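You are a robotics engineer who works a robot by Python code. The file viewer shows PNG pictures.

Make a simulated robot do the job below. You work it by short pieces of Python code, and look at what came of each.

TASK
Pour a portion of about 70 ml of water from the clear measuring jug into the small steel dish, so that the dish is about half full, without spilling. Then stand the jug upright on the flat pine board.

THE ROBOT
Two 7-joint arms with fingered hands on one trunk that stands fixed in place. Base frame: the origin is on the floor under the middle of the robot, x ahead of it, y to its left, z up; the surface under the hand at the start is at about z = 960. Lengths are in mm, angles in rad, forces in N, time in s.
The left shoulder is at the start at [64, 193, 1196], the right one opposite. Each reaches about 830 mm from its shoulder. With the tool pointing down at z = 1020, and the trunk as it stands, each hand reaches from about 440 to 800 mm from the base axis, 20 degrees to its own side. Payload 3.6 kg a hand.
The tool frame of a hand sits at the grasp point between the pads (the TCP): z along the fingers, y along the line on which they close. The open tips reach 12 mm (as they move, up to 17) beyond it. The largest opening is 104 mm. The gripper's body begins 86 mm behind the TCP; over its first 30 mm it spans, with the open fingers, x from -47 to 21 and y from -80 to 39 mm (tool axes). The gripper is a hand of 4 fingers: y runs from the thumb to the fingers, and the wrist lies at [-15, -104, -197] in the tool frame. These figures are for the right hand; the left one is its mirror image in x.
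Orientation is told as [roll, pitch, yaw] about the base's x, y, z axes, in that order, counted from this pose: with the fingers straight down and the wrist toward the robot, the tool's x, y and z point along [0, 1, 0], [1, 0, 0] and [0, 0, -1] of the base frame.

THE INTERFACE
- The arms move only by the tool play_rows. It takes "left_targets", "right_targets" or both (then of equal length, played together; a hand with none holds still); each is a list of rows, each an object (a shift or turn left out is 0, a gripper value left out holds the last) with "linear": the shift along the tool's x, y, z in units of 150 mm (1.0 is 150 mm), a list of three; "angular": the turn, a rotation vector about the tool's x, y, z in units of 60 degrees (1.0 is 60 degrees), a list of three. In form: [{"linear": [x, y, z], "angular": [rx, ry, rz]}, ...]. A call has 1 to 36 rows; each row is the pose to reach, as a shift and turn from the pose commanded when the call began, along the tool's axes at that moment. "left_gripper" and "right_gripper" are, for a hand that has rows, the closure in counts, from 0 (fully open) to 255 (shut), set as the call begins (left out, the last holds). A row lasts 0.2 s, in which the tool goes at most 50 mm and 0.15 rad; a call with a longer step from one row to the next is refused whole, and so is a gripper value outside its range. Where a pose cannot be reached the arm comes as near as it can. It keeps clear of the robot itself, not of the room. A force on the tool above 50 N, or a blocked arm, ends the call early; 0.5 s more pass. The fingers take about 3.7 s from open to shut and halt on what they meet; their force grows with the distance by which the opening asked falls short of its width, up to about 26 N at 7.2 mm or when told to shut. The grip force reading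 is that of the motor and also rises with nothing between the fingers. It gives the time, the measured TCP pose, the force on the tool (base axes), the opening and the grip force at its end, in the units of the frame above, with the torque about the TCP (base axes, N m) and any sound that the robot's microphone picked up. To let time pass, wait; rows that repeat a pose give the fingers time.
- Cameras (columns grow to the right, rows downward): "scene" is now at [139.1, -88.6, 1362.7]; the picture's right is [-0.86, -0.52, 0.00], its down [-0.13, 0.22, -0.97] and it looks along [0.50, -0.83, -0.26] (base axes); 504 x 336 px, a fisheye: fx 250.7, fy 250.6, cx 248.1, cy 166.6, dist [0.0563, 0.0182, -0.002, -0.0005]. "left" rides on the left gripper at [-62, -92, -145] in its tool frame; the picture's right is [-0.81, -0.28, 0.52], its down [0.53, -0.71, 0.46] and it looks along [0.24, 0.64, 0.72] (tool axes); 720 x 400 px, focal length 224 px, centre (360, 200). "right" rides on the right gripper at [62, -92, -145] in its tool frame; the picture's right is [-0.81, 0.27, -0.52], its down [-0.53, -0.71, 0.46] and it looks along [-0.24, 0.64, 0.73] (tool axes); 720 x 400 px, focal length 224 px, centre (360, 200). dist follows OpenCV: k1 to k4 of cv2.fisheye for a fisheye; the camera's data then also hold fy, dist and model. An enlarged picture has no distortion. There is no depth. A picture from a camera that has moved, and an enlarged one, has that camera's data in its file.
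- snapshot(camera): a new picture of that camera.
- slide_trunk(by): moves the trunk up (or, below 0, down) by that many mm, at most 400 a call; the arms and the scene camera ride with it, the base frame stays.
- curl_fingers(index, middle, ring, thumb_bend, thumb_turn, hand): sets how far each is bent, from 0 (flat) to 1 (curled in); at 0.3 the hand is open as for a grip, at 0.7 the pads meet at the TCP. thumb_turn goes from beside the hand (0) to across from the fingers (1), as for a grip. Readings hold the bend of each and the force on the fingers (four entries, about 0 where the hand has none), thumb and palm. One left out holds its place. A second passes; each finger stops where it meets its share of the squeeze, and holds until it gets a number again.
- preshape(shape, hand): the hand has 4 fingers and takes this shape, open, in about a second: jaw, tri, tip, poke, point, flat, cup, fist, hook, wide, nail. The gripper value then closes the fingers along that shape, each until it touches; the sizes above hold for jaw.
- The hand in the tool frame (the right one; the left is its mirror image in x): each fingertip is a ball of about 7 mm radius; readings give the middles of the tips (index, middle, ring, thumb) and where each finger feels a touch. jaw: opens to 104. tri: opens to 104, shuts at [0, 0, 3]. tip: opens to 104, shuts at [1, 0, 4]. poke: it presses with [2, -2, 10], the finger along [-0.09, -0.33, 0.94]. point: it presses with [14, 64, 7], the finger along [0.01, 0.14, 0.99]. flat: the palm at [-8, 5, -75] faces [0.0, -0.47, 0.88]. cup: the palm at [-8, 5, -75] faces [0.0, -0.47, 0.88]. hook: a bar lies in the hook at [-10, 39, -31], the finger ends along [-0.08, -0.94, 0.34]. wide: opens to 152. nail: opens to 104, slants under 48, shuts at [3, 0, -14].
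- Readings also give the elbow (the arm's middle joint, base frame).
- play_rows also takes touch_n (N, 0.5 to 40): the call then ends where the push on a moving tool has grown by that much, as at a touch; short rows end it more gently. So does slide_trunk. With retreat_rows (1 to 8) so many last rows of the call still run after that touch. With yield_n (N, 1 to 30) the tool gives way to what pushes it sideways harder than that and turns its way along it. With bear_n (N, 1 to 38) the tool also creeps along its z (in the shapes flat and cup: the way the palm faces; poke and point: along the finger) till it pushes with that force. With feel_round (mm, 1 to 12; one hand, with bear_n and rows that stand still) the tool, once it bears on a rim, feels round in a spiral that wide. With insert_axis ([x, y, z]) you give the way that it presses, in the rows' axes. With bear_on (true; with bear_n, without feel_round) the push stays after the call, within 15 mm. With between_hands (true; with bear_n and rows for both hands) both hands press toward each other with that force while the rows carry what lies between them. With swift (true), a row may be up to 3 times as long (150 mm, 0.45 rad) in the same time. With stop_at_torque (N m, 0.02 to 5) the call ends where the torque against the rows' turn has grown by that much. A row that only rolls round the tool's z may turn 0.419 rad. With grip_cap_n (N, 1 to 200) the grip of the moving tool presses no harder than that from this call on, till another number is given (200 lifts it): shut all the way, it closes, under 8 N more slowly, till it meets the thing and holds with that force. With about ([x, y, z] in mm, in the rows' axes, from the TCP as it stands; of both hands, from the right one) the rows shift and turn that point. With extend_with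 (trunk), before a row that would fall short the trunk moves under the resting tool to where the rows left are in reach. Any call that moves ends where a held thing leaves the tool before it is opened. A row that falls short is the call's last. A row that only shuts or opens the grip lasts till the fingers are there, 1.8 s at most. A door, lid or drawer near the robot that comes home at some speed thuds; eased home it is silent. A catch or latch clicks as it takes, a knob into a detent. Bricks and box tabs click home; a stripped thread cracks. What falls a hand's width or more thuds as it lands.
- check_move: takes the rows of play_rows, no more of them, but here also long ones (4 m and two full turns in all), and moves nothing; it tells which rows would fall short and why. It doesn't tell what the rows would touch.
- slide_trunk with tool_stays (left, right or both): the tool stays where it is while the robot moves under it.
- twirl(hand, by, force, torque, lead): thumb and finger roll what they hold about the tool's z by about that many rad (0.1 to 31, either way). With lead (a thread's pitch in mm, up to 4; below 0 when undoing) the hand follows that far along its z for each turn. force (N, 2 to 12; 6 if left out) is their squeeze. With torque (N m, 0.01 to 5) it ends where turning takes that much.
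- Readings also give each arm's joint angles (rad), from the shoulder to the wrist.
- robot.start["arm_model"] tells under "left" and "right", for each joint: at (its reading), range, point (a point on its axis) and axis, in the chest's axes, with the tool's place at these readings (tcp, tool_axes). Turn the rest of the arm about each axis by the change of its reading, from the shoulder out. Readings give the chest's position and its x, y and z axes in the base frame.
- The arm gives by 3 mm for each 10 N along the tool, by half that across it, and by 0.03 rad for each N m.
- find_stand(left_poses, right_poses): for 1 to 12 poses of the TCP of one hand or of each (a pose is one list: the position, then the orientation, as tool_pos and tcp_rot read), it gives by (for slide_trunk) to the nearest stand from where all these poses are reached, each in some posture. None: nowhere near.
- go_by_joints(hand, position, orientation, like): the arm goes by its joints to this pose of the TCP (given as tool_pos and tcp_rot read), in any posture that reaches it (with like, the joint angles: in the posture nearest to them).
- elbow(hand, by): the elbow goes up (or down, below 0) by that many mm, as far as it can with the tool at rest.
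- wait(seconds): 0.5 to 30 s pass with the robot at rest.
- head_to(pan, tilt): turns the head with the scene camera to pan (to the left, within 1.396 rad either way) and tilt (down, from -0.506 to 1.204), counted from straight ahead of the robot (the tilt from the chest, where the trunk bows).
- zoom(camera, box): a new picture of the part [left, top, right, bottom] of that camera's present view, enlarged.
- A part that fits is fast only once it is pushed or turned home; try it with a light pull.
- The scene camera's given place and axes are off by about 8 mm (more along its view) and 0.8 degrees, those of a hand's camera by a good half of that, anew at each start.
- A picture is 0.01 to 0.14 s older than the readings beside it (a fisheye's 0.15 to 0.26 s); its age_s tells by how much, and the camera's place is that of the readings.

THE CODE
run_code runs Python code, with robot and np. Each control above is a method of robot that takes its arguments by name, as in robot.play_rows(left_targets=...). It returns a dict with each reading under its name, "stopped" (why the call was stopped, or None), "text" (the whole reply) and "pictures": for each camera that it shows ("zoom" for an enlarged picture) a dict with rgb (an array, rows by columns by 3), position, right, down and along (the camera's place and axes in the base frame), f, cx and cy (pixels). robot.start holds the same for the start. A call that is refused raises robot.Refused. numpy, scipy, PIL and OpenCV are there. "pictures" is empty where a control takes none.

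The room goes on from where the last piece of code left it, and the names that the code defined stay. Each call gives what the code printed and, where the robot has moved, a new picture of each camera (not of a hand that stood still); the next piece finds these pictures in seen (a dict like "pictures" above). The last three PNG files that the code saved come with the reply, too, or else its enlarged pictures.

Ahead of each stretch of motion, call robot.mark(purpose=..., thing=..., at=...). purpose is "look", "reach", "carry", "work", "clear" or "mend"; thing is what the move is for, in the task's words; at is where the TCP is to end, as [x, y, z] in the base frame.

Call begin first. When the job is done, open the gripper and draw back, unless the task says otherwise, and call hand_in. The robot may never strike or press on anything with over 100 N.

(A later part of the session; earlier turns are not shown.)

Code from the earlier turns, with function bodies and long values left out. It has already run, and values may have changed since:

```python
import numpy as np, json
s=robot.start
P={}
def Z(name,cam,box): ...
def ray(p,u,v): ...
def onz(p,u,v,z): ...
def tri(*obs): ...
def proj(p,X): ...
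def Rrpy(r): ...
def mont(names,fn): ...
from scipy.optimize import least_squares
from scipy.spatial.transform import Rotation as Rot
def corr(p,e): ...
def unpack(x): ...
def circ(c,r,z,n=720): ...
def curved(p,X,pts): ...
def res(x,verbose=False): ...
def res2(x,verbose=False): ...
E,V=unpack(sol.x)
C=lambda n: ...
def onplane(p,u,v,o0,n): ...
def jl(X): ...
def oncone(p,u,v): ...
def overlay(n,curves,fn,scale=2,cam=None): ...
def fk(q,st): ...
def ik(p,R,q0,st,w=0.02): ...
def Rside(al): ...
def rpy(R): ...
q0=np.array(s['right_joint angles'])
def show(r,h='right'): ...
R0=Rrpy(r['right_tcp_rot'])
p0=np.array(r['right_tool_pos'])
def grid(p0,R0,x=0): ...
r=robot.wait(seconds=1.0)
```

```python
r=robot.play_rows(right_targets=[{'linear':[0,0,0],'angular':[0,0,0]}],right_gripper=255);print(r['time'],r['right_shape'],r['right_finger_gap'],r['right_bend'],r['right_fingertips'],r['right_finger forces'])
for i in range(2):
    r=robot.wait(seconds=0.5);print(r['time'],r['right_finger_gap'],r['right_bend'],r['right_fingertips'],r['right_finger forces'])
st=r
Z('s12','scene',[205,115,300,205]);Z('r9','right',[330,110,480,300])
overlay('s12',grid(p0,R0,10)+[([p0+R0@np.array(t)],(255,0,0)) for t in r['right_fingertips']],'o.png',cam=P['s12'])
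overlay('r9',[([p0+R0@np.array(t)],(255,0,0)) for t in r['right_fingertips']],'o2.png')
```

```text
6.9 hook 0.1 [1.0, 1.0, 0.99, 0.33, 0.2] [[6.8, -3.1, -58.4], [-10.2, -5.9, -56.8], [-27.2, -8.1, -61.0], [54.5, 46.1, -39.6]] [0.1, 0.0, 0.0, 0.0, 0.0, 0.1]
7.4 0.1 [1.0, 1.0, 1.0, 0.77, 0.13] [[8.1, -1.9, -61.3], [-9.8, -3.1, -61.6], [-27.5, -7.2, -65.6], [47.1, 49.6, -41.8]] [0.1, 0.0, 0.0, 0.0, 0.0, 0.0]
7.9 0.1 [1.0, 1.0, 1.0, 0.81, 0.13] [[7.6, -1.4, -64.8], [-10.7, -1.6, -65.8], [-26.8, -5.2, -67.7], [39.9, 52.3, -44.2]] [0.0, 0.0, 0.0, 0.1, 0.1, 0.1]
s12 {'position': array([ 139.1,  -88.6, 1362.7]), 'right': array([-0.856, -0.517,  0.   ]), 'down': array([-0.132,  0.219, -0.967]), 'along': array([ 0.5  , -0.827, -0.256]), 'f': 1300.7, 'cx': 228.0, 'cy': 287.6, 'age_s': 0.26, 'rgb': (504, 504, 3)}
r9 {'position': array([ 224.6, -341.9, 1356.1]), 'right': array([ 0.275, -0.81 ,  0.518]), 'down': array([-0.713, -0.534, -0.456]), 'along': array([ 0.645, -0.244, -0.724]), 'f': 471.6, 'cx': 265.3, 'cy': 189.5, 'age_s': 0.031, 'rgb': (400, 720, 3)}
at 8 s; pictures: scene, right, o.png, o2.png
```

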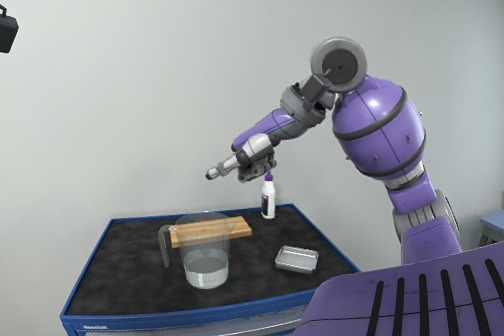

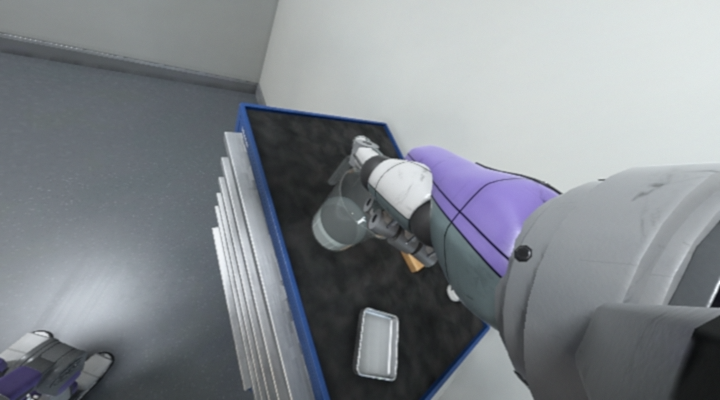

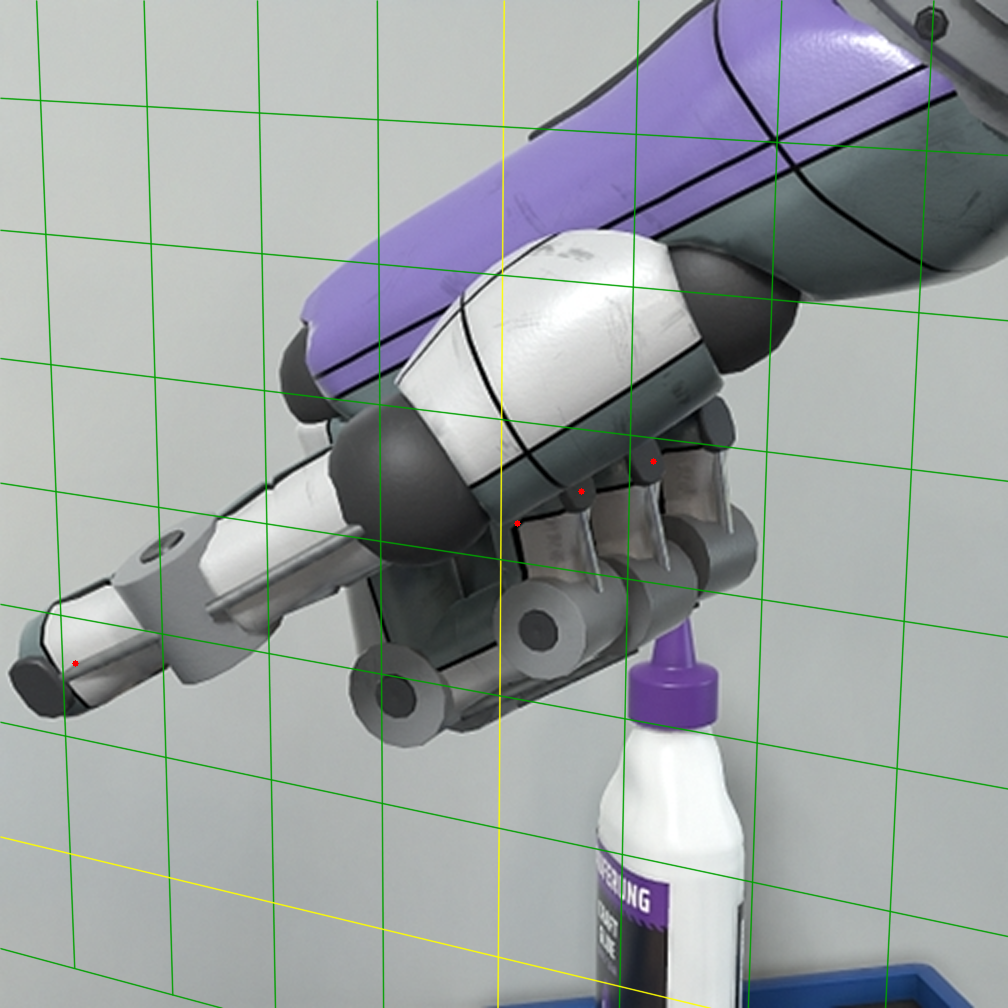

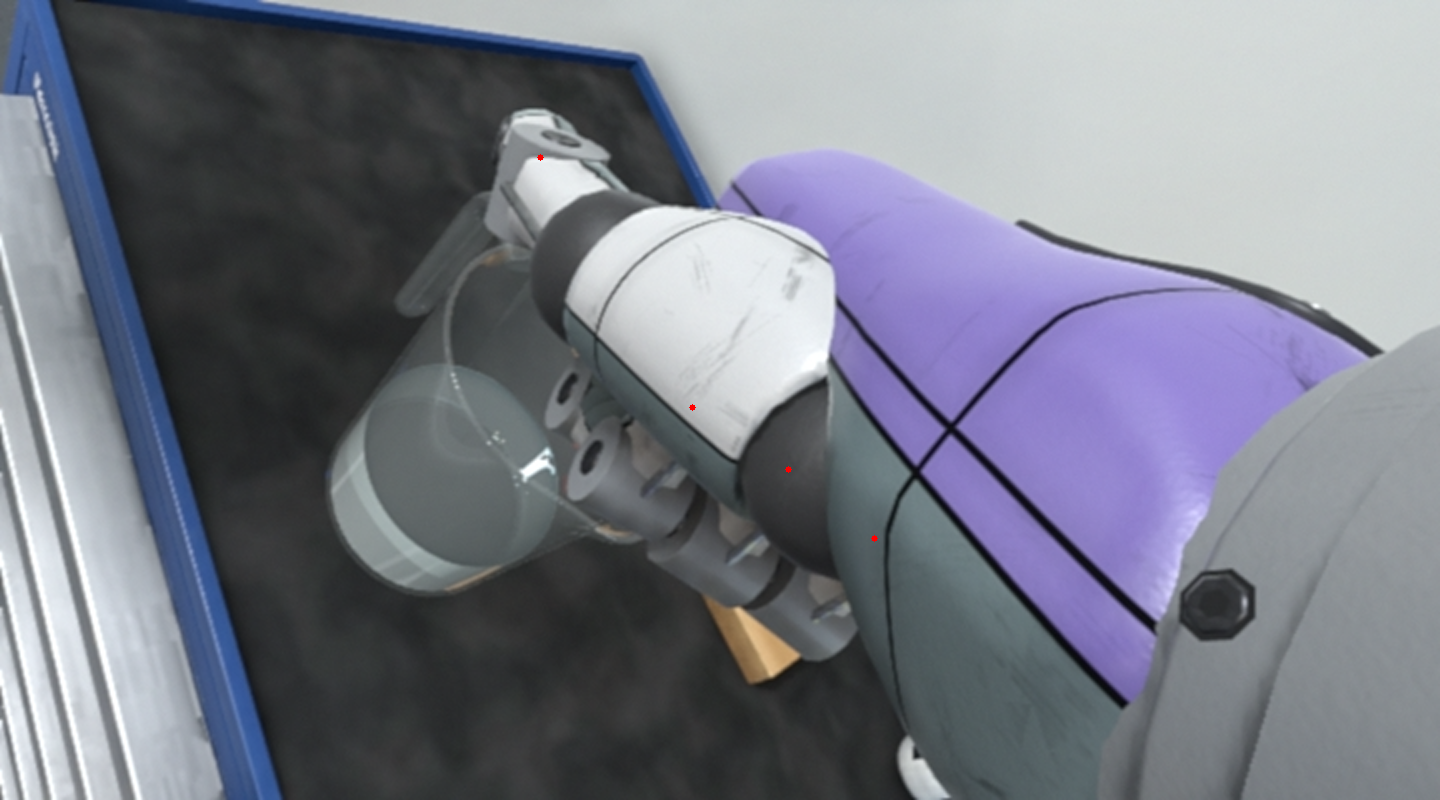

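```python
ZT=V['zt']
def H(R,p):
    M=np.eye(4);M[:3,:3]=R;M[:3,3]=p;return M
def Rjug(psi,th): return Rot.from_euler('ZY',[psi,th],degrees=True).as_matrix()
ph=np.radians(10);dT=np.array([0,np.cos(ph),np.sin(ph)])
barT=np.array([0,7.5,-62.]);HG=103
TJ=H(np.stack([dT,np.cross([1,0,0],dT),[1,0,0]],1),barT+95*dT-[HG,0,0])   # jug in tool
LIP=np.array([71,0,144.])
psi0=35.8-180
def tool_for(J): return J@np.linalg.inv(TJ)
J0=H(Rjug(psi0,0),[V['jx'],V['jy'],ZT]);G=tool_for(J0);print(G)
lat=Rjug(psi0,0)[:,1];print('lat',lat)
def pour_pose(lip,psi,th):
    R=Rjug(psi,th);return H(R,np.array(lip)-R@LIP)
gapc=J0[:3,3]+Rjug(psi0,0)@[-73,0,HG]
Rp=Rside(-48);PRE=H(Rp,gapc-45*lat-Rp@[0,18,5])
poses=[('pre',PRE),('grasp',G),('lift',tool_for(H(Rjug(psi0,0),J0[:3,3]+[0,0,50])))]
for psi in (psi0,):
    for th,h in ((30,150),(55,75),(65,55),(70,50)): poses.append((f'pour{th}',tool_for(pour_pose([322,-592,ZT+h],psi,th))))
for psi in (-130,-115,-100): poses.append((f'board{psi}',tool_for(H(Rjug(psi,0),[593,-610,982]))))
q=np.array([1.1,0.1,-0.2,1.2,1.7,1.7,-0.3])
for n,M in poses:
    q,e1,e2=ik(M[:3,3],M[:3,:3],q,s,0.005);pts=fk(q,s)[2]
    if n=='pre': qpre=q.copy()
    print(n,M[:3,3].round(),round(e1,1),round(e2,3),q,'elbow',pts[3].round(),'wrist',pts[5].round(),robot.find_stand(right_poses=[list(M[:3,3])+list(rpy(M[:3,:3]))])['text'][:60])
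print(robot.find_stand(right_poses=[list(M[:3,3])+list(rpy(M[:3,:3])) for n,M in poses])['text'])
for t in np.linspace(0,1,11):
    a,b,pts=fk(q0+(qpre-q0)*t,s);print(round(t,1),a.round(),'wrist',pts[5].round(),'elbow',pts[3].round(),'cam',(a+b@[62,-92,-145]).round())
```

```text
[[   0.      -0.9      0.435  580.23 ]
 [   0.      -0.435   -0.9   -443.909]
 [   1.       0.       0.    1066.398]
 [   0.       0.       0.       1.   ]]
lat [ 0.585 -0.811  0.   ]
pre [ 512. -352. 1066.] 0.0 0.0 [ 0.84   0.071 -0.246  1.78   1.64   1.753 -0.579] elbow [ 210. -207.  921.] wrist [ 458. -135. 1051.] by: 0.0
grasp [ 580. -444. 1066.] 0.0 0.0 [ 1.231  0.123 -0.111  1.082  1.676  1.798 -0.291] elbow [ 304. -227.  999.] wrist [ 588. -221. 1051.] by: -300.0
lift [ 580. -444. 1116.] 0.0 0.0 [ 1.282  0.136 -0.118  1.166  1.662  1.803 -0.428] elbow [ 314. -231. 1011.] wrist [ 588. -221. 1101.] by: -200.0
pour30 [ 489. -548. 1159.] 0.0 0.0 [ 1.232  0.252  0.2    1.669  1.974  1.775 -0.529] elbow [ 297. -276. 1005.] wrist [ 489. -332. 1215.] by: 0.0
pour55 [ 461. -568. 1148.] 0.0 0.0 [ 1.288  0.185  0.437  1.83   2.164  1.79  -0.471] elbow [ 309. -262. 1014.] wrist [ 432. -372. 1252.] by: 0.0
pour65 [ 444. -581. 1148.] 0.0 0.0 [ 1.327  0.183  0.545  1.897  2.259  1.816 -0.479] elbow [ 315. -264. 1023.] wrist [ 399. -396. 1266.] by: 0.0
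pour70 [ 435. -588. 1152.] 0.0 0.0 [ 1.36   0.19   0.599  1.925  2.305  1.838 -0.491] elbow [ 319. -267. 1031.] wrist [ 381. -409. 1276.] by: 0.0
board-130 [ 700. -580. 1085.] 15.7 0.034 [1.709 0.272 0.103 0.194 1.523 1.199 0.105] elbow [ 359. -279. 1134.] wrist [ 631. -359. 1075.] by: None
board-115 [ 688. -553. 1085.] 29.9 0.059 [1.765 0.255 1.173 0.055 0.311 1.02  0.281] elbow [ 353. -297. 1134.] wrist [ 626. -358. 1058.] by: -200.0
board-100 [ 670. -531. 1085.] 79.0 0.134 [1.713 0.284 1.178 0.055 0.129 0.824 0.468] elbow [ 347. -306. 1121.] wrist [ 613. -375. 1031.] by: -100.0
by: None
0.0 [ 317. -403. 1213.] wrist [ 212. -418. 1410.] elbow [  60. -505. 1180.] cam [ 225. -341. 1358.]
0.1 [ 374. -395. 1212.] wrist [ 224. -458. 1366.] elbow [  50. -500. 1138.] cam [ 241. -371. 1334.]
0.2 [ 423. -398. 1223.] wrist [ 238. -486. 1312.] elbow [  47. -488. 1095.] cam [ 259. -395. 1304.]
0.3 [ 463. -412. 1239.] wrist [ 258. -501. 1253.] elbow [  51. -470. 1053.] cam [ 283. -412. 1268.]
0.4 [ 491. -436. 1250.] wrist [ 284. -499. 1193.] elbow [  63. -446. 1014.] cam [ 311. -417. 1230.]
0.5 [ 509. -463. 1247.] wrist [ 316. -477. 1136.] elbow [  80. -416.  979.] cam [ 344. -409. 1193.]
0.6 [ 520. -484. 1228.] wrist [ 352. -437. 1088.] elbow [ 103. -381.  951.] cam [ 379. -387. 1162.]
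0.7 [ 526. -488. 1193.] wrist [ 388. -379. 1054.] elbow [ 129. -342.  930.] cam [ 415. -353. 1139.]
0.8 [ 528. -468. 1149.] wrist [ 421. -307. 1036.] elbow [ 157. -299.  918.] cam [ 447. -306. 1126.]
0.9 [ 524. -422. 1104.] wrist [ 446. -224. 1035.] elbow [ 185. -254.  915.] cam [ 472. -248. 1122.]
1.0 [ 512. -352. 1066.] wrist [ 458. -135. 1051.] elbow [ 210. -207.  921.] cam [ 484. -183. 1128.]
at 8 s; pictures: scene
```

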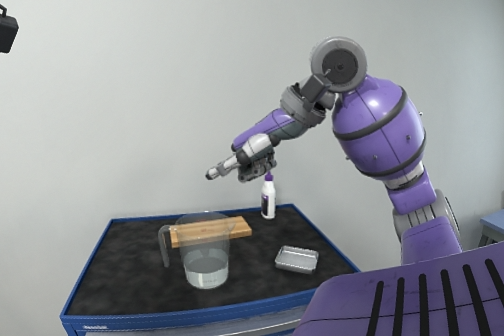

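```python
def spheres(q,st_):
    a,b,pts=fk(q,st_);S=[]
    for t in np.linspace(0,1,7): S.append((*(pts[3]+(pts[5]-pts[3])*t),60))
    for t in np.linspace(0,1,5): S.append((*(pts[1]+(pts[3]-pts[1])*t),60))
    for p,rr in (([-15,-70,-152],45),([-12,-35,-115],42),([-12,10,-88],38),([-10,25,-45],30),([-10,20,-5],30),([62,-92,-145],35),([72,-62,-25],12),([45,-42,-60],16)):
        S.append((*(a+b@np.array(p)),rr))
    return np.array(S)
A0=np.array([V['ax'],V['ay']]);nin=np.array([V['bx']-V['ax'],V['by']-V['ay']]);nin/=np.linalg.norm(nin)
def clear(q,st_):
    S=spheres(q,st_)
    dr=np.maximum(np.hypot(S[:,0]-V['jx'],S[:,1]-V['jy'])-65,0);dz=np.maximum(S[:,2]-1110,0);j=(np.hypot(dr,dz)-S[:,3]).min()
    dr=np.maximum(np.hypot(S[:,0]-535,S[:,1]+400)-20,0);j=min(j,(np.hypot(dr,dz)-S[:,3]).min())
    e=np.maximum(-((S[:,:2]-A0)@nin)-12,0);t=(np.hypot(e,np.maximum(S[:,2]-975,0))-S[:,3]).min()
    e=np.maximum(-((S[:,:2]-A0)@nin)-60,0);t=min(t,(np.hypot(e,np.maximum(S[:,2]-940,0))-S[:,3]).min())
    L=np.array([[540,-50,1265,30],[421,-59,1265,12],[480,-50,1340,50],[390,-120,1408,40]])
    l=(np.linalg.norm(S[:,None,:3]-L[None,:,:3],axis=2)-S[:,None,3]-L[None,:,3]).min()
    return j,t,l
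for pos,al in (((470,-300,1120),-35),((470,-300,1150),-35),((440,-270,1130),-35),((490,-325,1160),-42),((450,-300,1150),-20),((420,-270,1130),-20),((470,-320,1170),-25)):
    q,e1,e2=ik(np.array(pos),Rside(al),qpre+[0,.3,0.2,0,0,0,0],s,0.005)
    cl=np.array([clear(q0+(q-q0)*t,s) for t in np.linspace(0,1,41)]).min(0)
    print(pos,al,round(e1,1),q,cl.round(),fk(q,s)[2][3].round())
def rows_from(M0,Ms):
    out=[]
    for M in Ms:
        D=np.linalg.inv(M0)@M
        out.append({'linear':[float(a) for a in D[:3,3]/150],'angular':[float(a) for a in Rot.from_matrix(D[:3,:3]).as_rotvec()/np.radians(60)]})
    return out
CMD=H(R0,p0)
print(robot.check_move(right_targets=rows_from(CMD,[PRE,G]))['text'])
print(robot.check_move(right_targets=rows_from(CMD,[poses[-1][1]]))['text'])
```

```text
(470, -300, 1120) -35 0.0 [ 0.779  0.145 -0.427  2.179  1.701  1.805 -0.851] [16. 42. 71.] [ 191. -225.  913.]
(470, -300, 1150) -35 0.0 [ 0.861  0.145 -0.43   2.207  1.709  1.831 -0.953] [31. 44. 52.] [ 214. -225.  924.]
(440, -270, 1130) -35 0.0 [ 0.776  0.109 -0.538  2.257  1.584  1.88  -0.939] [37. 49. 54.] [ 189. -212.  911.]
(490, -325, 1160) -42 0.0 [ 0.956  0.13  -0.358  2.055  1.685  1.836 -0.926] [ 8. 33. 61.] [ 240. -223.  940.]
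(450, -300, 1150) -20 0.0 [ 0.698  0.236 -0.377  2.482  1.942  1.706 -1.001] [42. 65. 93.] [ 167. -255.  908.]
(420, -270, 1130) -20 6.0 [ 0.755  0.393 -0.674  2.493  1.838  1.987 -0.886] [64. 58. 97.] [ 176. -295.  923.]
(470, -320, 1170) -25 0.0 [ 0.827  0.237 -0.334  2.378  1.949  1.744 -1.03 ] [38. 53. 82.] [ 203. -256.  924.]
right hand would fall short: row 1, 2 (row 1: joint 4 at its end (1 is at the shoulder); short by 187.0 mm and 1.972 rad; another posture of the arm reaches the last pose; with extend_with the robot looks for a place from which the rows are in reach)
right fingertips at the last pose, as now bent (base frame): [[552.0, -384.0, 1074.0], [553.0, -383.0, 1056.0], [555.0, -380.0, 1039.0], [513.0, -427.0, 1106.0]]
every row is in reach
right fingertips at the last pose, as now bent (base frame): [[609.0, -507.0, 1092.0], [609.0, -505.0, 1074.0], [608.0, -502.0, 1057.0], [611.0, -565.0, 1124.0]]
at 8 s; pictures: scene
```

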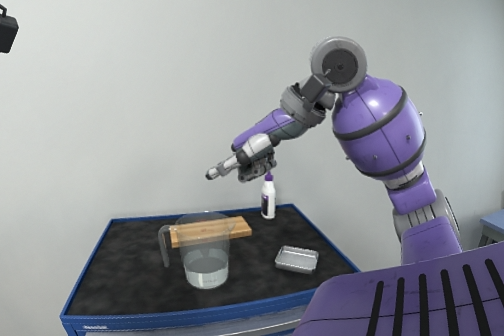

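```python
ENT=H(Rside(-32),[445,-280,1140])
qe,e1,e2=ik(ENT[:3,3],ENT[:3,:3],qpre+[0,.35,0.2,0,0,0,0],s,0.005)
cl=np.array([clear(q0+(qe-q0)*t,s) for t in np.linspace(0,1,41)]).min(0);print(qe,e1,cl)
assert cl.min()>30
robot.mark(purpose='reach',thing='clear measuring jug',at=[float(a) for a in G[:3,3]])
r=robot.curl_fingers(index=0.62,middle=0.62,ring=0.62,thumb_bend=0.2,thumb_turn=0.5,hand='right');print(r['right_bend'],r['right_fingertips'])
r=robot.go_by_joints(hand='right',position=[float(a) for a in ENT[:3,3]],orientation=[float(a) for a in rpy(ENT[:3,:3])],like=[float(a) for a in qe]);show(r);st=r
print(r['text'])
```

```text
[ 0.79   0.155 -0.513  2.307  1.669  1.862 -0.967] 0.00020476104082717007 [45.259 51.586 57.232]
[0.9, 0.89, 0.88, 0.32, 0.29] [[6.9, -1.0, -44.3], [-11.1, -2.5, -40.3], [-25.6, -4.1, -42.8], [86.4, -30.3, -30.0]]
Traceback (most recent call last):
  File "code20", line 8, in <module>
    r=robot.go_by_joints(hand='right',position=[float(a) for a in ENT[:3,3]],orientation=[float(a) for a in rpy(ENT[:3,:3])],like=[float(a) for a in qe]);show(r);st=r
Refused: it found no way there; nothing moved
at 9 s; pictures: scene, right
```

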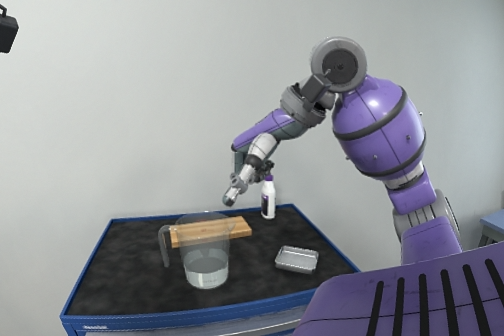

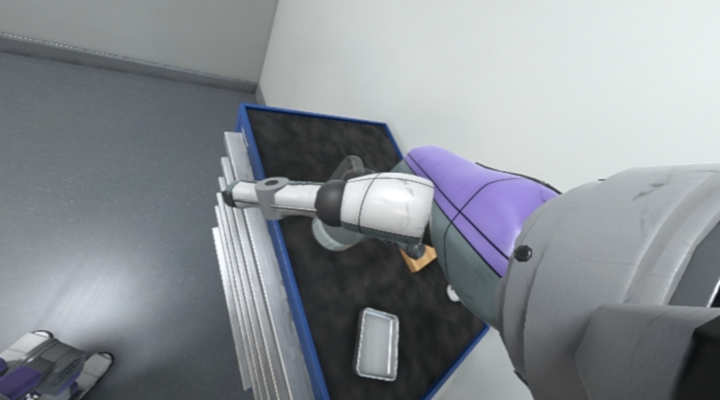

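```python
for t in np.linspace(0,1,11):
    q=q0+(qe-q0)*t;a,b,pts=fk(q,s);u=ENT[:3,3]-p0;u/=np.linalg.norm(u);d=a-p0
    print(round(t,1),q,a.round(),'dev',np.linalg.norm(d-u*(d@u)).round(),'wrist',pts[5].round(),'elbow',pts[3].round(),np.round(clear(q,s)))
```

```text
0.0 [-0.023  1.421  1.449  2.126  1.689 -1.881  0.426] [ 317. -403. 1213.] dev 2.0 wrist [ 212. -418. 1410.] elbow [  60. -505. 1180.] [100. 179. 205.]
0.1 [ 0.058  1.294  1.253  2.144  1.687 -1.507  0.287] [ 373. -379. 1201.] dev 24.0 wrist [ 229. -440. 1361.] elbow [  51. -500. 1140.] [ 75. 152. 216.]
0.2 [ 0.14   1.168  1.057  2.162  1.685 -1.132  0.147] [ 420. -354. 1205.] dev 50.0 wrist [ 246. -451. 1307.] elbow [  48. -489. 1099.] [ 82. 125. 222.]
0.3 [ 0.221  1.041  0.86   2.18   1.683 -0.758  0.008] [ 456. -334. 1224.] dev 82.0 wrist [ 266. -448. 1252.] elbow [  52. -473. 1059.] [106.  97. 212.]
0.4 [ 0.302  0.915  0.664  2.198  1.681 -0.384 -0.131] [ 478. -324. 1250.] dev 113.0 wrist [ 288. -429. 1200.] elbow [  62. -450. 1020.] [ 88.  78. 193.]
0.5 [ 0.383  0.788  0.468  2.217  1.679 -0.009 -0.27 ] [ 487. -325. 1273.] dev 138.0 wrist [ 310. -395. 1156.] elbow [  77. -423.  986.] [ 53.  62. 174.]
0.6 [ 0.465  0.662  0.272  2.235  1.677  0.365 -0.41 ] [ 485. -336. 1284.] dev 147.0 wrist [ 330. -347. 1123.] elbow [  97. -390.  957.] [ 47.  52. 159.]
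0.7 [ 0.546  0.535  0.075  2.253  1.675  0.739 -0.549] [ 478. -347. 1274.] dev 136.0 wrist [ 346. -288. 1104.] elbow [ 120. -353.  935.] [ 63.  55. 153.]
0.8 [ 0.627  0.409 -0.121  2.271  1.673  1.114 -0.688] [ 469. -348. 1243.] dev 107.0 wrist [ 353. -222. 1098.] elbow [ 144. -313.  920.] [ 73.  71. 123.]
0.9 [ 0.708  0.282 -0.317  2.289  1.671  1.488 -0.827] [ 459. -327. 1195.] dev 61.0 wrist [ 350. -153. 1106.] elbow [ 169. -270.  913.] [57. 95. 87.]
1.0 [ 0.79   0.155 -0.513  2.307  1.669  1.862 -0.967] [ 445. -280. 1140.] dev 0.0 wrist [ 333.  -87. 1125.] elbow [ 193. -226.  914.] [ 65. 120.  57.]
at 9 s; pictures: none, as the robot has not moved
```

```python
qm=q0+(qe-q0)*0.8
a,b,_=fk(qm,s)
r=robot.go_by_joints(hand='right',position=[float(x) for x in a],orientation=[float(x) for x in rpy(b)],like=[float(x) for x in qm]);show(r);st=r
print(r['text'])
CMD=H(b,a)
print(robot.check_move(right_targets=rows_from(CMD,[PRE,G]))['text'])
```

```text
Traceback (most recent call last):
  File "code22", line 4, in <module>
    r=robot.go_by_joints(hand='right',position=[float(x) for x in a],orientation=[float(x) for x in rpy(b)],like=[float(x) for x in qm]);show(r);st=r
Refused: it found no way there; nothing moved
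at 9 s; pictures: scene
```

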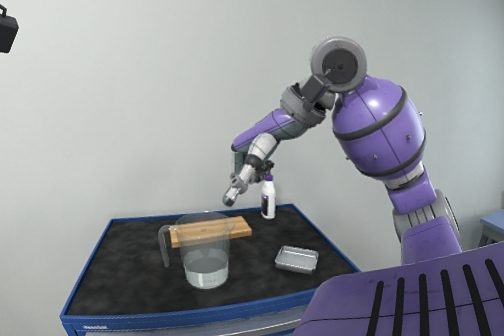

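```python
def FK(q,st_=None):
    a,b,_=fk(q,st_ or s);u,_,vt=np.linalg.svd(b);return H(u@vt,a)
path=[FK(q0+(qe-q0)*t) for t in np.linspace(0,1,26)[1:]]
print(robot.check_move(right_targets=rows_from(CMD,path))['text'])
print(robot.check_move(right_targets=rows_from(CMD,path+[PRE,G]))['text'])
print(robot.check_move(right_targets=rows_from(CMD,path+[M for n,M in poses[:7]]+[poses[3][1],poses[-1][1]]))['text'])
def roll(M,ang):
    ax=np.array([0,0.602,0.799]);w=np.array([-15,-104,-197.]);Rr=Rot.from_rotvec(ax*ang).as_matrix();return M@H(Rr,w-Rr@w)
for sg in (1,-1):
    print(sg,robot.check_move(right_targets=rows_from(CMD,path[:20]+[roll(path[19],sg*0.3*k) for k in range(1,14)]))['text'])
```

```text
every row is in reach
right fingertips at the last pose, as now bent (base frame): [[408.0, -256.0, 1147.0], [411.0, -255.0, 1130.0], [410.0, -253.0, 1114.0], [436.0, -238.0, 1226.0]]
every row is in reach
right fingertips at the last pose, as now bent (base frame): [[562.0, -403.0, 1073.0], [565.0, -405.0, 1056.0], [565.0, -403.0, 1040.0], [595.0, -403.0, 1152.0]]
right hand would fall short: row 29, 34 (row 29: joint 5 at its end (1 is at the shoulder); short by 108.0 mm and 4.381 rad; another posture of the arm reaches the last pose; with extend_with the robot looks for a place from which the rows are in reach)
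right fingertips at the last pose, as now bent (base frame): [[629.0, -514.0, 1091.0], [633.0, -513.0, 1074.0], [631.0, -511.0, 1058.0], [653.0, -491.0, 1170.0]]
1 right hand would fall short: row 25, 33 (row 25: joint 1, 5 at its end (1 is at the shoulder); short by 8.0 mm and 4.503 rad; another posture of the arm reaches the last pose; with extend_with the robot looks for a place from which the rows are in reach)
right fingertips at the last pose, as now bent (base frame): [[439.0, -357.0, 1192.0], [425.0, -359.0, 1202.0], [412.0, -356.0, 1211.0], [483.0, -382.0, 1124.0]]
-1 right hand would fall short: row 29, 30, 31, 32, 33 (row 29: joint 6, 7 at its end (1 is at the shoulder); short by 5.0 mm and 0.105 rad; another posture of the arm reaches the last pose; with extend_with the robot looks for a place from which the rows are in reach)
right fingertips at the last pose, as now bent (base frame): [[409.0, -363.0, 1205.0], [414.0, -352.0, 1217.0], [421.0, -339.0, 1224.0], [346.0, -415.0, 1177.0]]
at 9 s; pictures: scene
```

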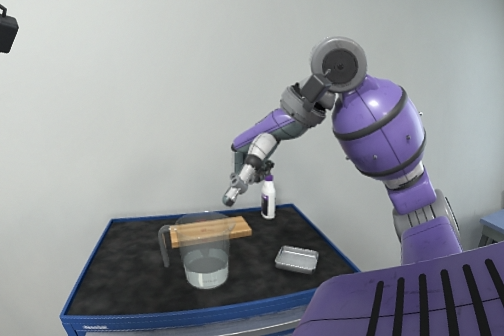

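```python
from scipy.optimize import minimize
def bez(c1,c2,t): return (1-t)**3*q0+3*(1-t)**2*t*c1+3*(1-t)*t*t*c2+t**3*qpre
ts=np.linspace(0,1,21)
def cost(x):
    c1,c2=x[:7],x[7:];Q=np.array([bez(c1,c2,t) for t in ts]);out=[]
    Ps=np.array([fk(q,s)[0] for q in Q])
    out+=list(np.diff(Q,axis=0).ravel()*3);out+=list(np.diff(Ps,axis=0).ravel()/40)
    for t,q in zip(ts,Q):
        j,tb,l=clear(q,s);need=55 if t<0.8 else 55-(t-0.8)/0.2*60
        out+=[max(0,need-j)/3,max(0,55-tb)/3,max(0,70-l)/3,max(0,q[3]-2.35)*20,max(0,0.1-q[1])*20,max(0,q[5]-1.85)*20]
    return np.array(out)
o=least_squares(cost,np.r_[q0+(qe-q0)*0.35,q0+(qe-q0)*0.9],max_nfev=15)
c1,c2=o.x[:7],o.x[7:]
for t in np.linspace(0,1,11):
    q=bez(c1,c2,t);a,b,pts=fk(q,s);print(round(t,1),q,a.round(),'wrist',pts[5].round(),'elbow',pts[3].round(),np.round(clear(q,s)))
def steps(M0,Ms):
    A=[M0]+list(Ms);return np.array([[np.linalg.norm(b[:3,3]-a[:3,3]),Rot.from_matrix(a[:3,:3].T@b[:3,:3]).magnitude()] for a,b in zip(A,A[1:])])
tt=np.linspace(0,1,201);Ms=[FK(bez(c1,c2,t)) for t in tt];S=steps(Ms[0],Ms[1:]);print(S.sum(0))
```

```text
0.0 [-0.023  1.421  1.449  2.126  1.689 -1.881  0.426] [ 317. -403. 1213.] wrist [ 212. -418. 1410.] elbow [  60. -505. 1180.] [100. 179. 205.]
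0.1 [ 0.053  1.227  1.343  2.188  1.728 -1.445  0.241] [ 363. -373. 1222.] wrist [ 201. -444. 1359.] elbow [  41. -496. 1123.] [102. 146. 224.]
0.2 [ 0.12   1.05   1.159  2.241  1.73  -1.041  0.071] [ 401. -349. 1231.] wrist [ 213. -452. 1295.] elbow [  33. -476. 1069.] [113. 112. 212.]
0.3 [ 0.181  0.889  0.921  2.28   1.703 -0.665 -0.084] [ 433. -328. 1234.] wrist [ 240. -440. 1225.] elbow [  35. -449. 1021.] [119.  95. 204.]
0.4 [ 0.241  0.742  0.652  2.302  1.66  -0.309 -0.221] [ 460. -310. 1229.] wrist [ 270. -406. 1158.] elbow [  43. -416.  980.] [ 77.  80. 184.]
0.5 [ 0.305  0.608  0.378  2.3    1.611  0.033 -0.338] [ 480. -293. 1219.] wrist [ 298. -353. 1103.] elbow [  56. -379.  947.] [ 56.  64. 157.]
0.6 [ 0.378  0.484  0.121  2.27   1.566  0.367 -0.435] [ 495. -281. 1205.] wrist [ 322. -290. 1063.] elbow [  74. -341.  922.] [ 60.  57. 138.]
0.7 [ 0.463  0.371 -0.094  2.208  1.535  0.699 -0.509] [ 507. -277. 1184.] wrist [ 344. -227. 1040.] elbow [  98. -303.  907.] [ 60.  61. 130.]
0.8 [ 0.565  0.265 -0.243  2.109  1.531  1.037 -0.559] [ 517. -286. 1157.] wrist [ 369. -174. 1031.] elbow [ 128. -267.  900.] [ 55.  70. 129.]
0.9 [ 0.69   0.166 -0.301  1.968  1.562  1.386 -0.583] [ 521. -312. 1120.] wrist [ 406. -140. 1035.] elbow [ 166. -235.  904.] [ 25.  67. 122.]
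1.0 [ 0.84   0.071 -0.246  1.78   1.64   1.753 -0.579] [ 512. -352. 1066.] wrist [ 458. -135. 1051.] elbow [ 210. -207.  921.] [ -6.  41. 134.]
[393.098   3.455]
at 9 s; pictures: none, as the robot has not moved
```

```python
def ease(n,ramp=0.25):
    t=(np.arange(n)+0.5)/n;v=np.minimum(1,np.minimum(t,1-t)/ramp);v=np.sin(v*np.pi/2);return np.cumsum(v)/v.sum()
cum=np.r_[0,np.cumsum(np.hypot(S[:,0]/200,S[:,1]))];cum/=cum[-1]
path=[FK(bez(c1,c2,np.interp(e,cum,tt))) for e in ease(34,0.22)];path[-1]=PRE
print(steps(CMD,path).max(0))
t1=robot.check_move(right_targets=rows_from(CMD,path+[G]))['text'];print(t1)
t2=robot.check_move(right_targets=rows_from(CMD,path+[G,poses[-1][1]]))['text'];print(t2)
assert t1.startswith('every') and t2.startswith('every')
def play(Ms,**kw):
    global CMD,st
    r=robot.play_rows(right_targets=rows_from(CMD,Ms),**kw);st=r
    CMD=Ms[-1].copy() if not r['stopped'] else H(Rrpy(r['right_tcp_rot']),r['right_tool_pos'])
    return r
robot.mark(purpose='reach',thing='clear measuring jug',at=[float(a) for a in G[:3,3]])
r=play(path);print(r['text']);print(PRE[:3,3],rpy(PRE[:3,:3]))
```

```text
[15.737  0.129]
every row is in reach
right fingertips at the last pose, as now bent (base frame): [[562.0, -403.0, 1073.0], [565.0, -405.0, 1056.0], [565.0, -403.0, 1040.0], [595.0, -403.0, 1152.0]]
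every row is in reach
right fingertips at the last pose, as now bent (base frame): [[629.0, -514.0, 1091.0], [633.0, -513.0, 1074.0], [631.0, -511.0, 1058.0], [653.0, -491.0, 1170.0]]
time: 16.5
left_tool_pos: [480.7, -58.6, 1264.4]
left_tcp_rot: [0.001, 0.0, 0.0]
left_force: [-0.3, 1.2, -0.3]
left_torque: [0.0, 0.02, 0.01]
left_finger_gap: 103.8
left_grip_force: 0.0
left_shape: jaw
left_bend: [0.3, 0.3, 0.3, 0.3, 0.97]
left_finger forces: [0.0, 0.0, 0.0, 0.1, 0.0, 0.0]
left_fingertips: [[-6.0, 58.2, 2.7], [10.9, 59.4, 3.7], [29.1, 60.4, 0.5], [0.1, -58.9, 2.3]]
left_joint angles: [2.532, 0.185, -1.323, 1.532, -1.712, 1.785, -1.827]
left_elbow: [332.2, 220.7, 1355.5]
right_tool_pos: [512.5, -349.9, 1066.0]
right_tcp_rot: [1.57, -0.004, -2.409]
right_force: [0.8, -0.5, 0.0]
right_torque: [-0.01, 0.04, 0.0]
right_finger_gap: 92.8
right_grip_force: 0.1
right_shape: fingers
right_bend: [0.62, 0.62, 0.62, 0.18, 0.5]
right_finger forces: [0.1, 0.0, 0.0, 0.0, 0.1, 0.0]
right_fingertips: [[5.7, 16.6, 4.4], [-11.0, 17.7, 3.5], [-27.6, 18.6, 0.2], [71.6, -62.9, -24.8]]
right_joint angles: [0.824, -0.03, -0.157, 1.778, 1.557, 1.644, -0.588]
right_elbow: [206.7, -180.7, 919.1]
right joints allow a turn about the tool's z of: [1.745, -2.967]
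trunk travel left (down, up): [-428.0, 108.0]
chest position: [46.9, 0.4, 1206.5]
chest axes: [[0.901, 0.0, -0.4338], [0.0, 1.0, 0.0], [0.4338, 0.0, 0.901]]
head pan, tilt: [-1.026, 0.258]
[ 512.358 -351.964 1066.398] [ 1.571  0.    -2.409]
at 16 s; pictures: scene, right
```

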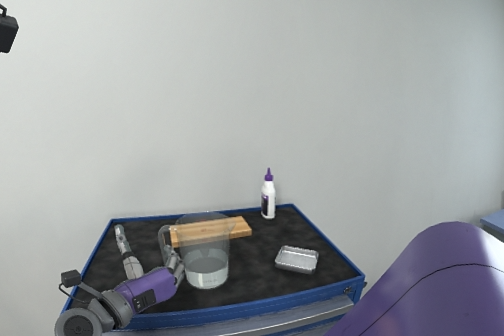

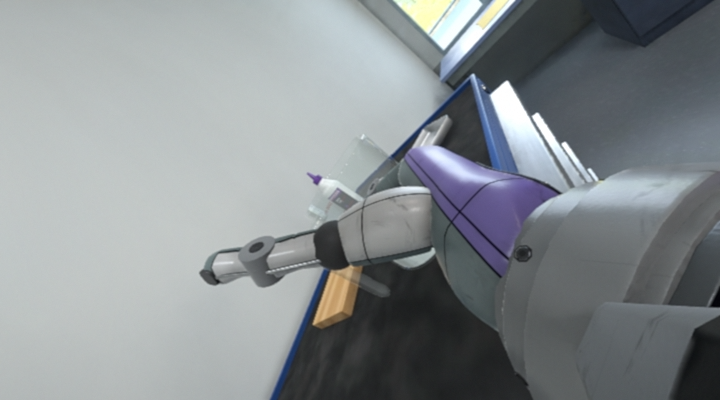

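```python
def TOOL(r): return H(Rrpy(r['right_tcp_rot']),r['right_tool_pos'])
def tf(M,X): return np.atleast_2d(np.array(X,float))@M[:3,:3].T+M[:3,3]
def jug_curves(J,water=None):
    a=np.linspace(0,np.pi/2,8)
    hc=np.array([[-94,0,26],[-96,0,112]]+[[-76-20*np.cos(t),0,112+20*np.sin(t)] for t in a]+[[-59,0,132]])
    cur=[(tf(J,circ((0,0),60,145,60)),(255,0,0)),(tf(J,circ((0,0),50,1,60)),(255,0,0)),(tf(J,hc+[0,12,0]),(0,255,0)),(tf(J,hc-[0,12,0]),(0,255,0)),(tf(J,[LIP]),(255,255,0))]
    if water: cur.append((tf(J,circ((0,0),50.9,water,60)),(0,255,255)))
    return cur
def dish_curve(z=None,inset=0):
    ex=np.array([np.cos(V['dyaw']),np.sin(V['dyaw']),0]);ey=np.array([-ex[1],ex[0],0]);o=np.array([V['dx'],V['dy'],V['dz'] if z is None else z])
    return np.array([o+a*(V['dl']-inset)*ex+b*(V['dw']-inset)*ey for a,b in ((1,1),(1,-1),(-1,-1),(-1,1),(1,1))])
def tips(r): return [(tf(TOOL(r),[t]),(255,0,255)) for t in r['right_fingertips']]
Z('s13','scene',[140,200,240,300]);Z('r10','right',[285,110,465,330]);Z('l4','left',[560,70,720,230])
for n in ('s13','r10','l4'): overlay(n,jug_curves(J0,50.2)+tips(st)+[(dish_curve(),(255,255,0))],n+'.png')
```

```text
s13 {'position': array([ 139.2,  -88.5, 1362.6]), 'right': array([-0.856, -0.517,  0.   ]), 'down': array([-0.133,  0.219, -0.967]), 'along': array([ 0.5  , -0.827, -0.256]), 'f': 1057.4, 'cx': 530.6, 'cy': -141.9, 'age_s': 0.251, 'rgb': (504, 504, 3)}
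r10 {'position': array([ 484.4, -183. , 1128.1]), 'right': array([-0.553,  0.2  , -0.808]), 'down': array([ 0.833,  0.139, -0.536]), 'along': array([ 0.005, -0.97 , -0.243]), 'f': 407.3, 'cx': 332.7, 'cy': 163.6, 'age_s': 0.022, 'rgb': (400, 720, 3)}
l4 {'position': array([ 390.6, -120.6, 1408.3]), 'right': array([-0.275, -0.811, -0.516]), 'down': array([-0.714,  0.532, -0.455]), 'along': array([ 0.644,  0.243, -0.726]), 'f': 560.0, 'cx': -180.0, 'cy': 325.0, 'age_s': 0.04, 'rgb': (400, 720, 3)}
at 16 s; pictures: s13.png, r10.png, l4.png
```

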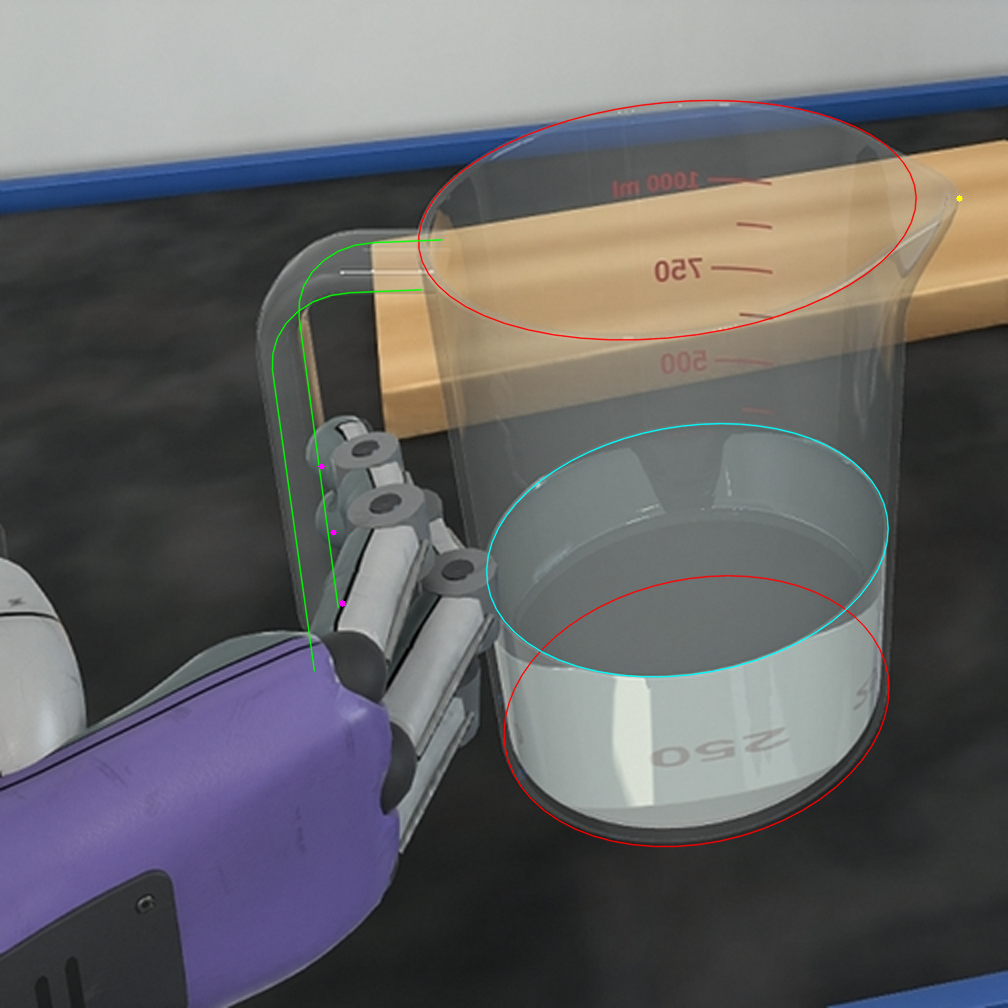

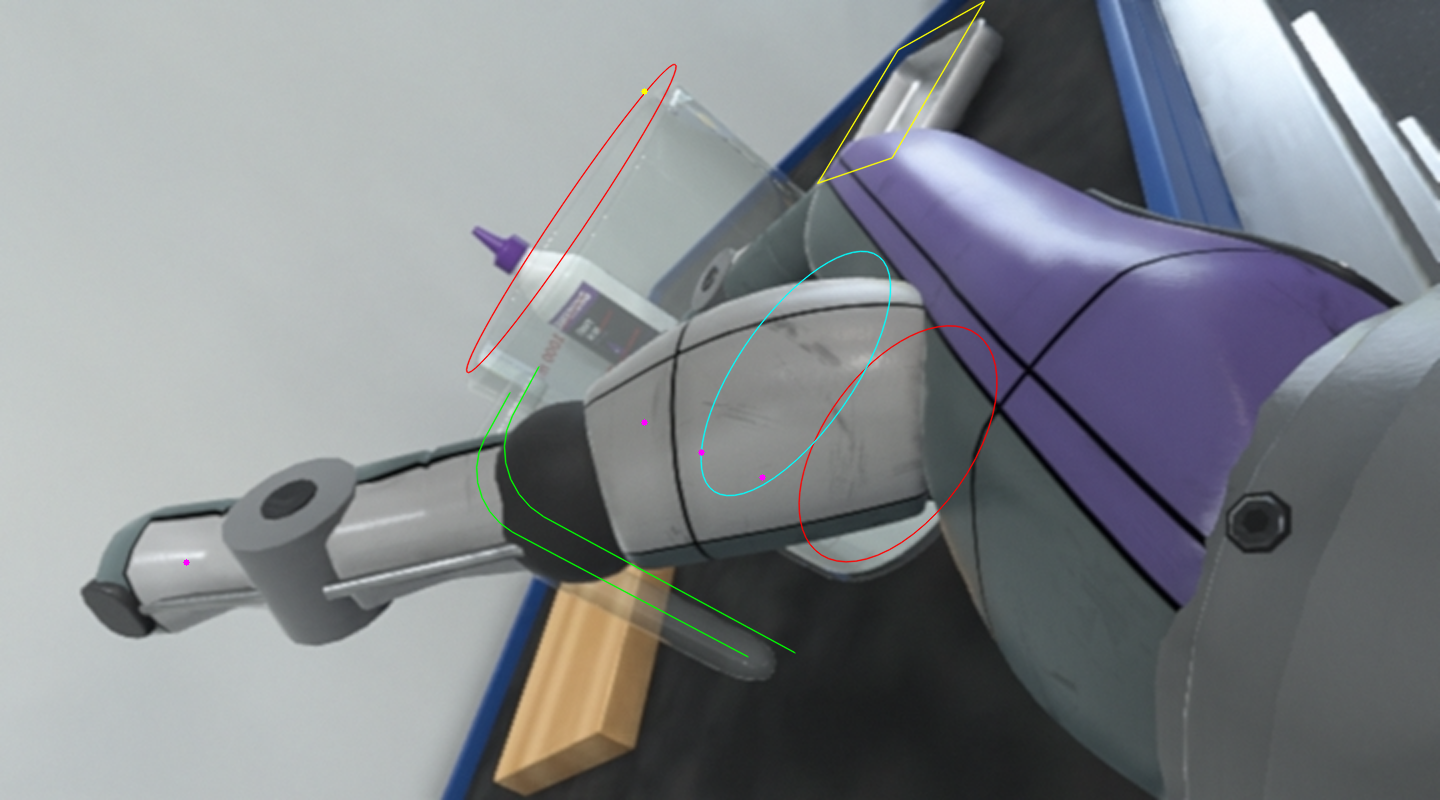

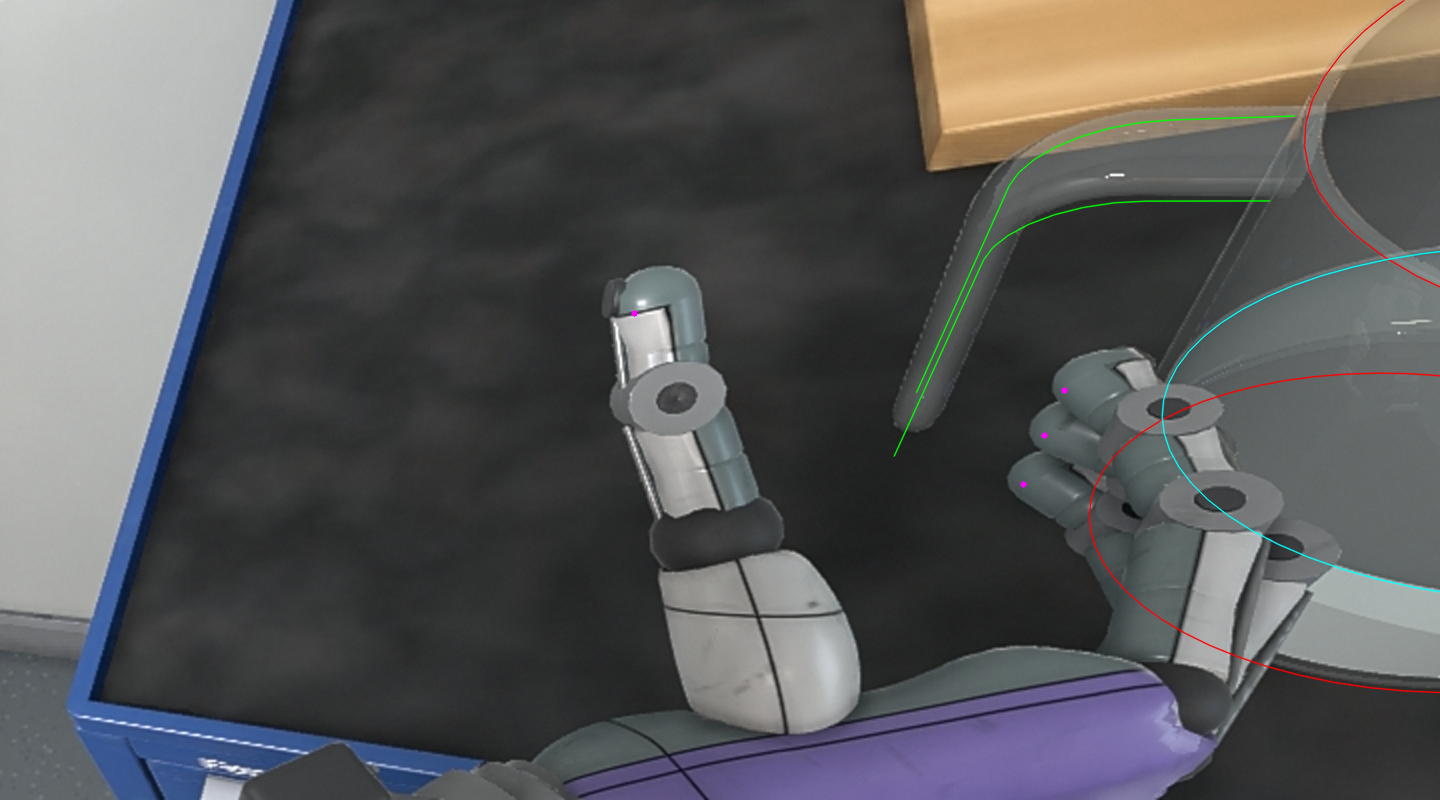

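```python
stp=st
Z('rc','right',[300,255,400,335]);Z('rd','right',[298,125,398,225]);Z('re','right',[410,65,495,150])
```

```text
rc {'position': array([ 484.4, -183. , 1128.1]), 'right': array([-0.553,  0.2  , -0.808]), 'down': array([ 0.833,  0.139, -0.536]), 'along': array([ 0.005, -0.97 , -0.243]), 'f': 1120.0, 'cx': 410.0, 'cy': -275.0, 'age_s': 0.022, 'rgb': (400, 720, 3)}
rd {'position': array([ 484.4, -183. , 1128.1]), 'right': array([-0.553,  0.2  , -0.808]), 'down': array([ 0.833,  0.139, -0.536]), 'along': array([ 0.005, -0.97 , -0.243]), 'f': 896.0, 'cx': 408.0, 'cy': 300.0, 'age_s': 0.022, 'rgb': (400, 720, 3)}
re {'position': array([ 484.4, -183. , 1128.1]), 'right': array([-0.553,  0.2  , -0.808]), 'down': array([ 0.833,  0.139, -0.536]), 'along': array([ 0.005, -0.97 , -0.243]), 'f': 1054.1, 'cx': -75.3, 'cy': 635.3, 'age_s': 0.022, 'rgb': (400, 720, 3)}
at 16 s; pictures: 088_zoom.png, 089_zoom.png, 090_zoom.png
```

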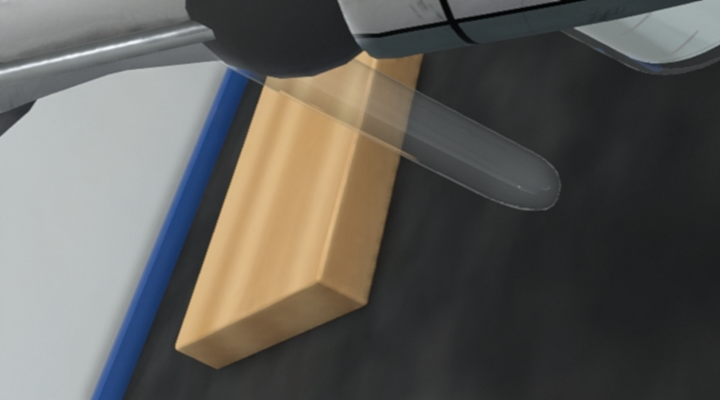

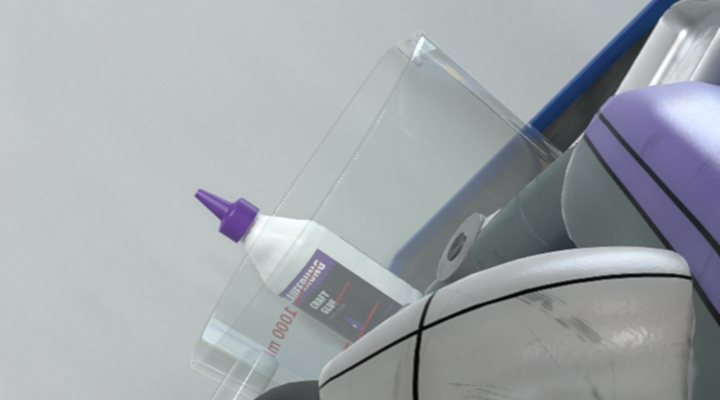

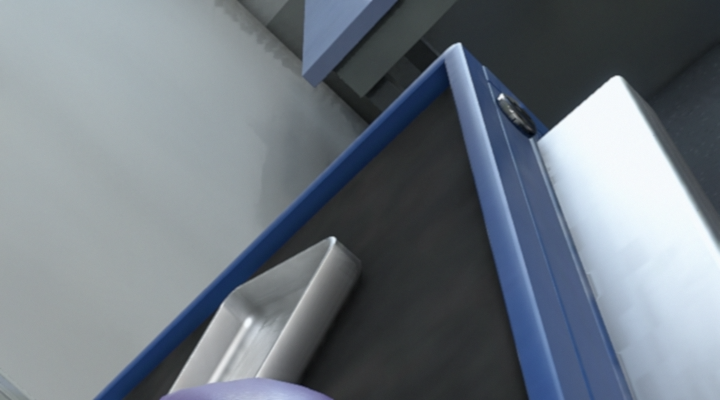

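```python
Z('sc','scene',[240,162,305,227]);Z('sd','scene',[330,255,375,300]);Z('se','scene',[150,235,200,290])
```

```text
sc {'position': array([ 139.2,  -88.5, 1362.6]), 'right': array([-0.856, -0.517,  0.   ]), 'down': array([-0.133,  0.219, -0.967]), 'along': array([ 0.5  , -0.827, -0.256]), 'f': 1880.1, 'cx': 62.6, 'cy': 35.5, 'age_s': 0.251, 'rgb': (504, 504, 3)}
sd {'position': array([ 139.2,  -88.5, 1362.6]), 'right': array([-0.856, -0.517,  0.   ]), 'down': array([-0.133,  0.219, -0.967]), 'along': array([ 0.5  , -0.827, -0.256]), 'f': 1880.1, 'cx': -634.3, 'cy': -689.3, 'age_s': 0.251, 'rgb': (504, 504, 3)}
se {'position': array([ 139.2,  -88.5, 1362.6]), 'right': array([-0.856, -0.517,  0.   ]), 'down': array([-0.133,  0.219, -0.967]), 'along': array([ 0.5  , -0.827, -0.256]), 'f': 1863.2, 'cx': 845.2, 'cy': -525.1, 'age_s': 0.251, 'rgb': (504, 504, 3)}
at 16 s; pictures: 091_zoom.png, 092_zoom.png, 093_zoom.png
```

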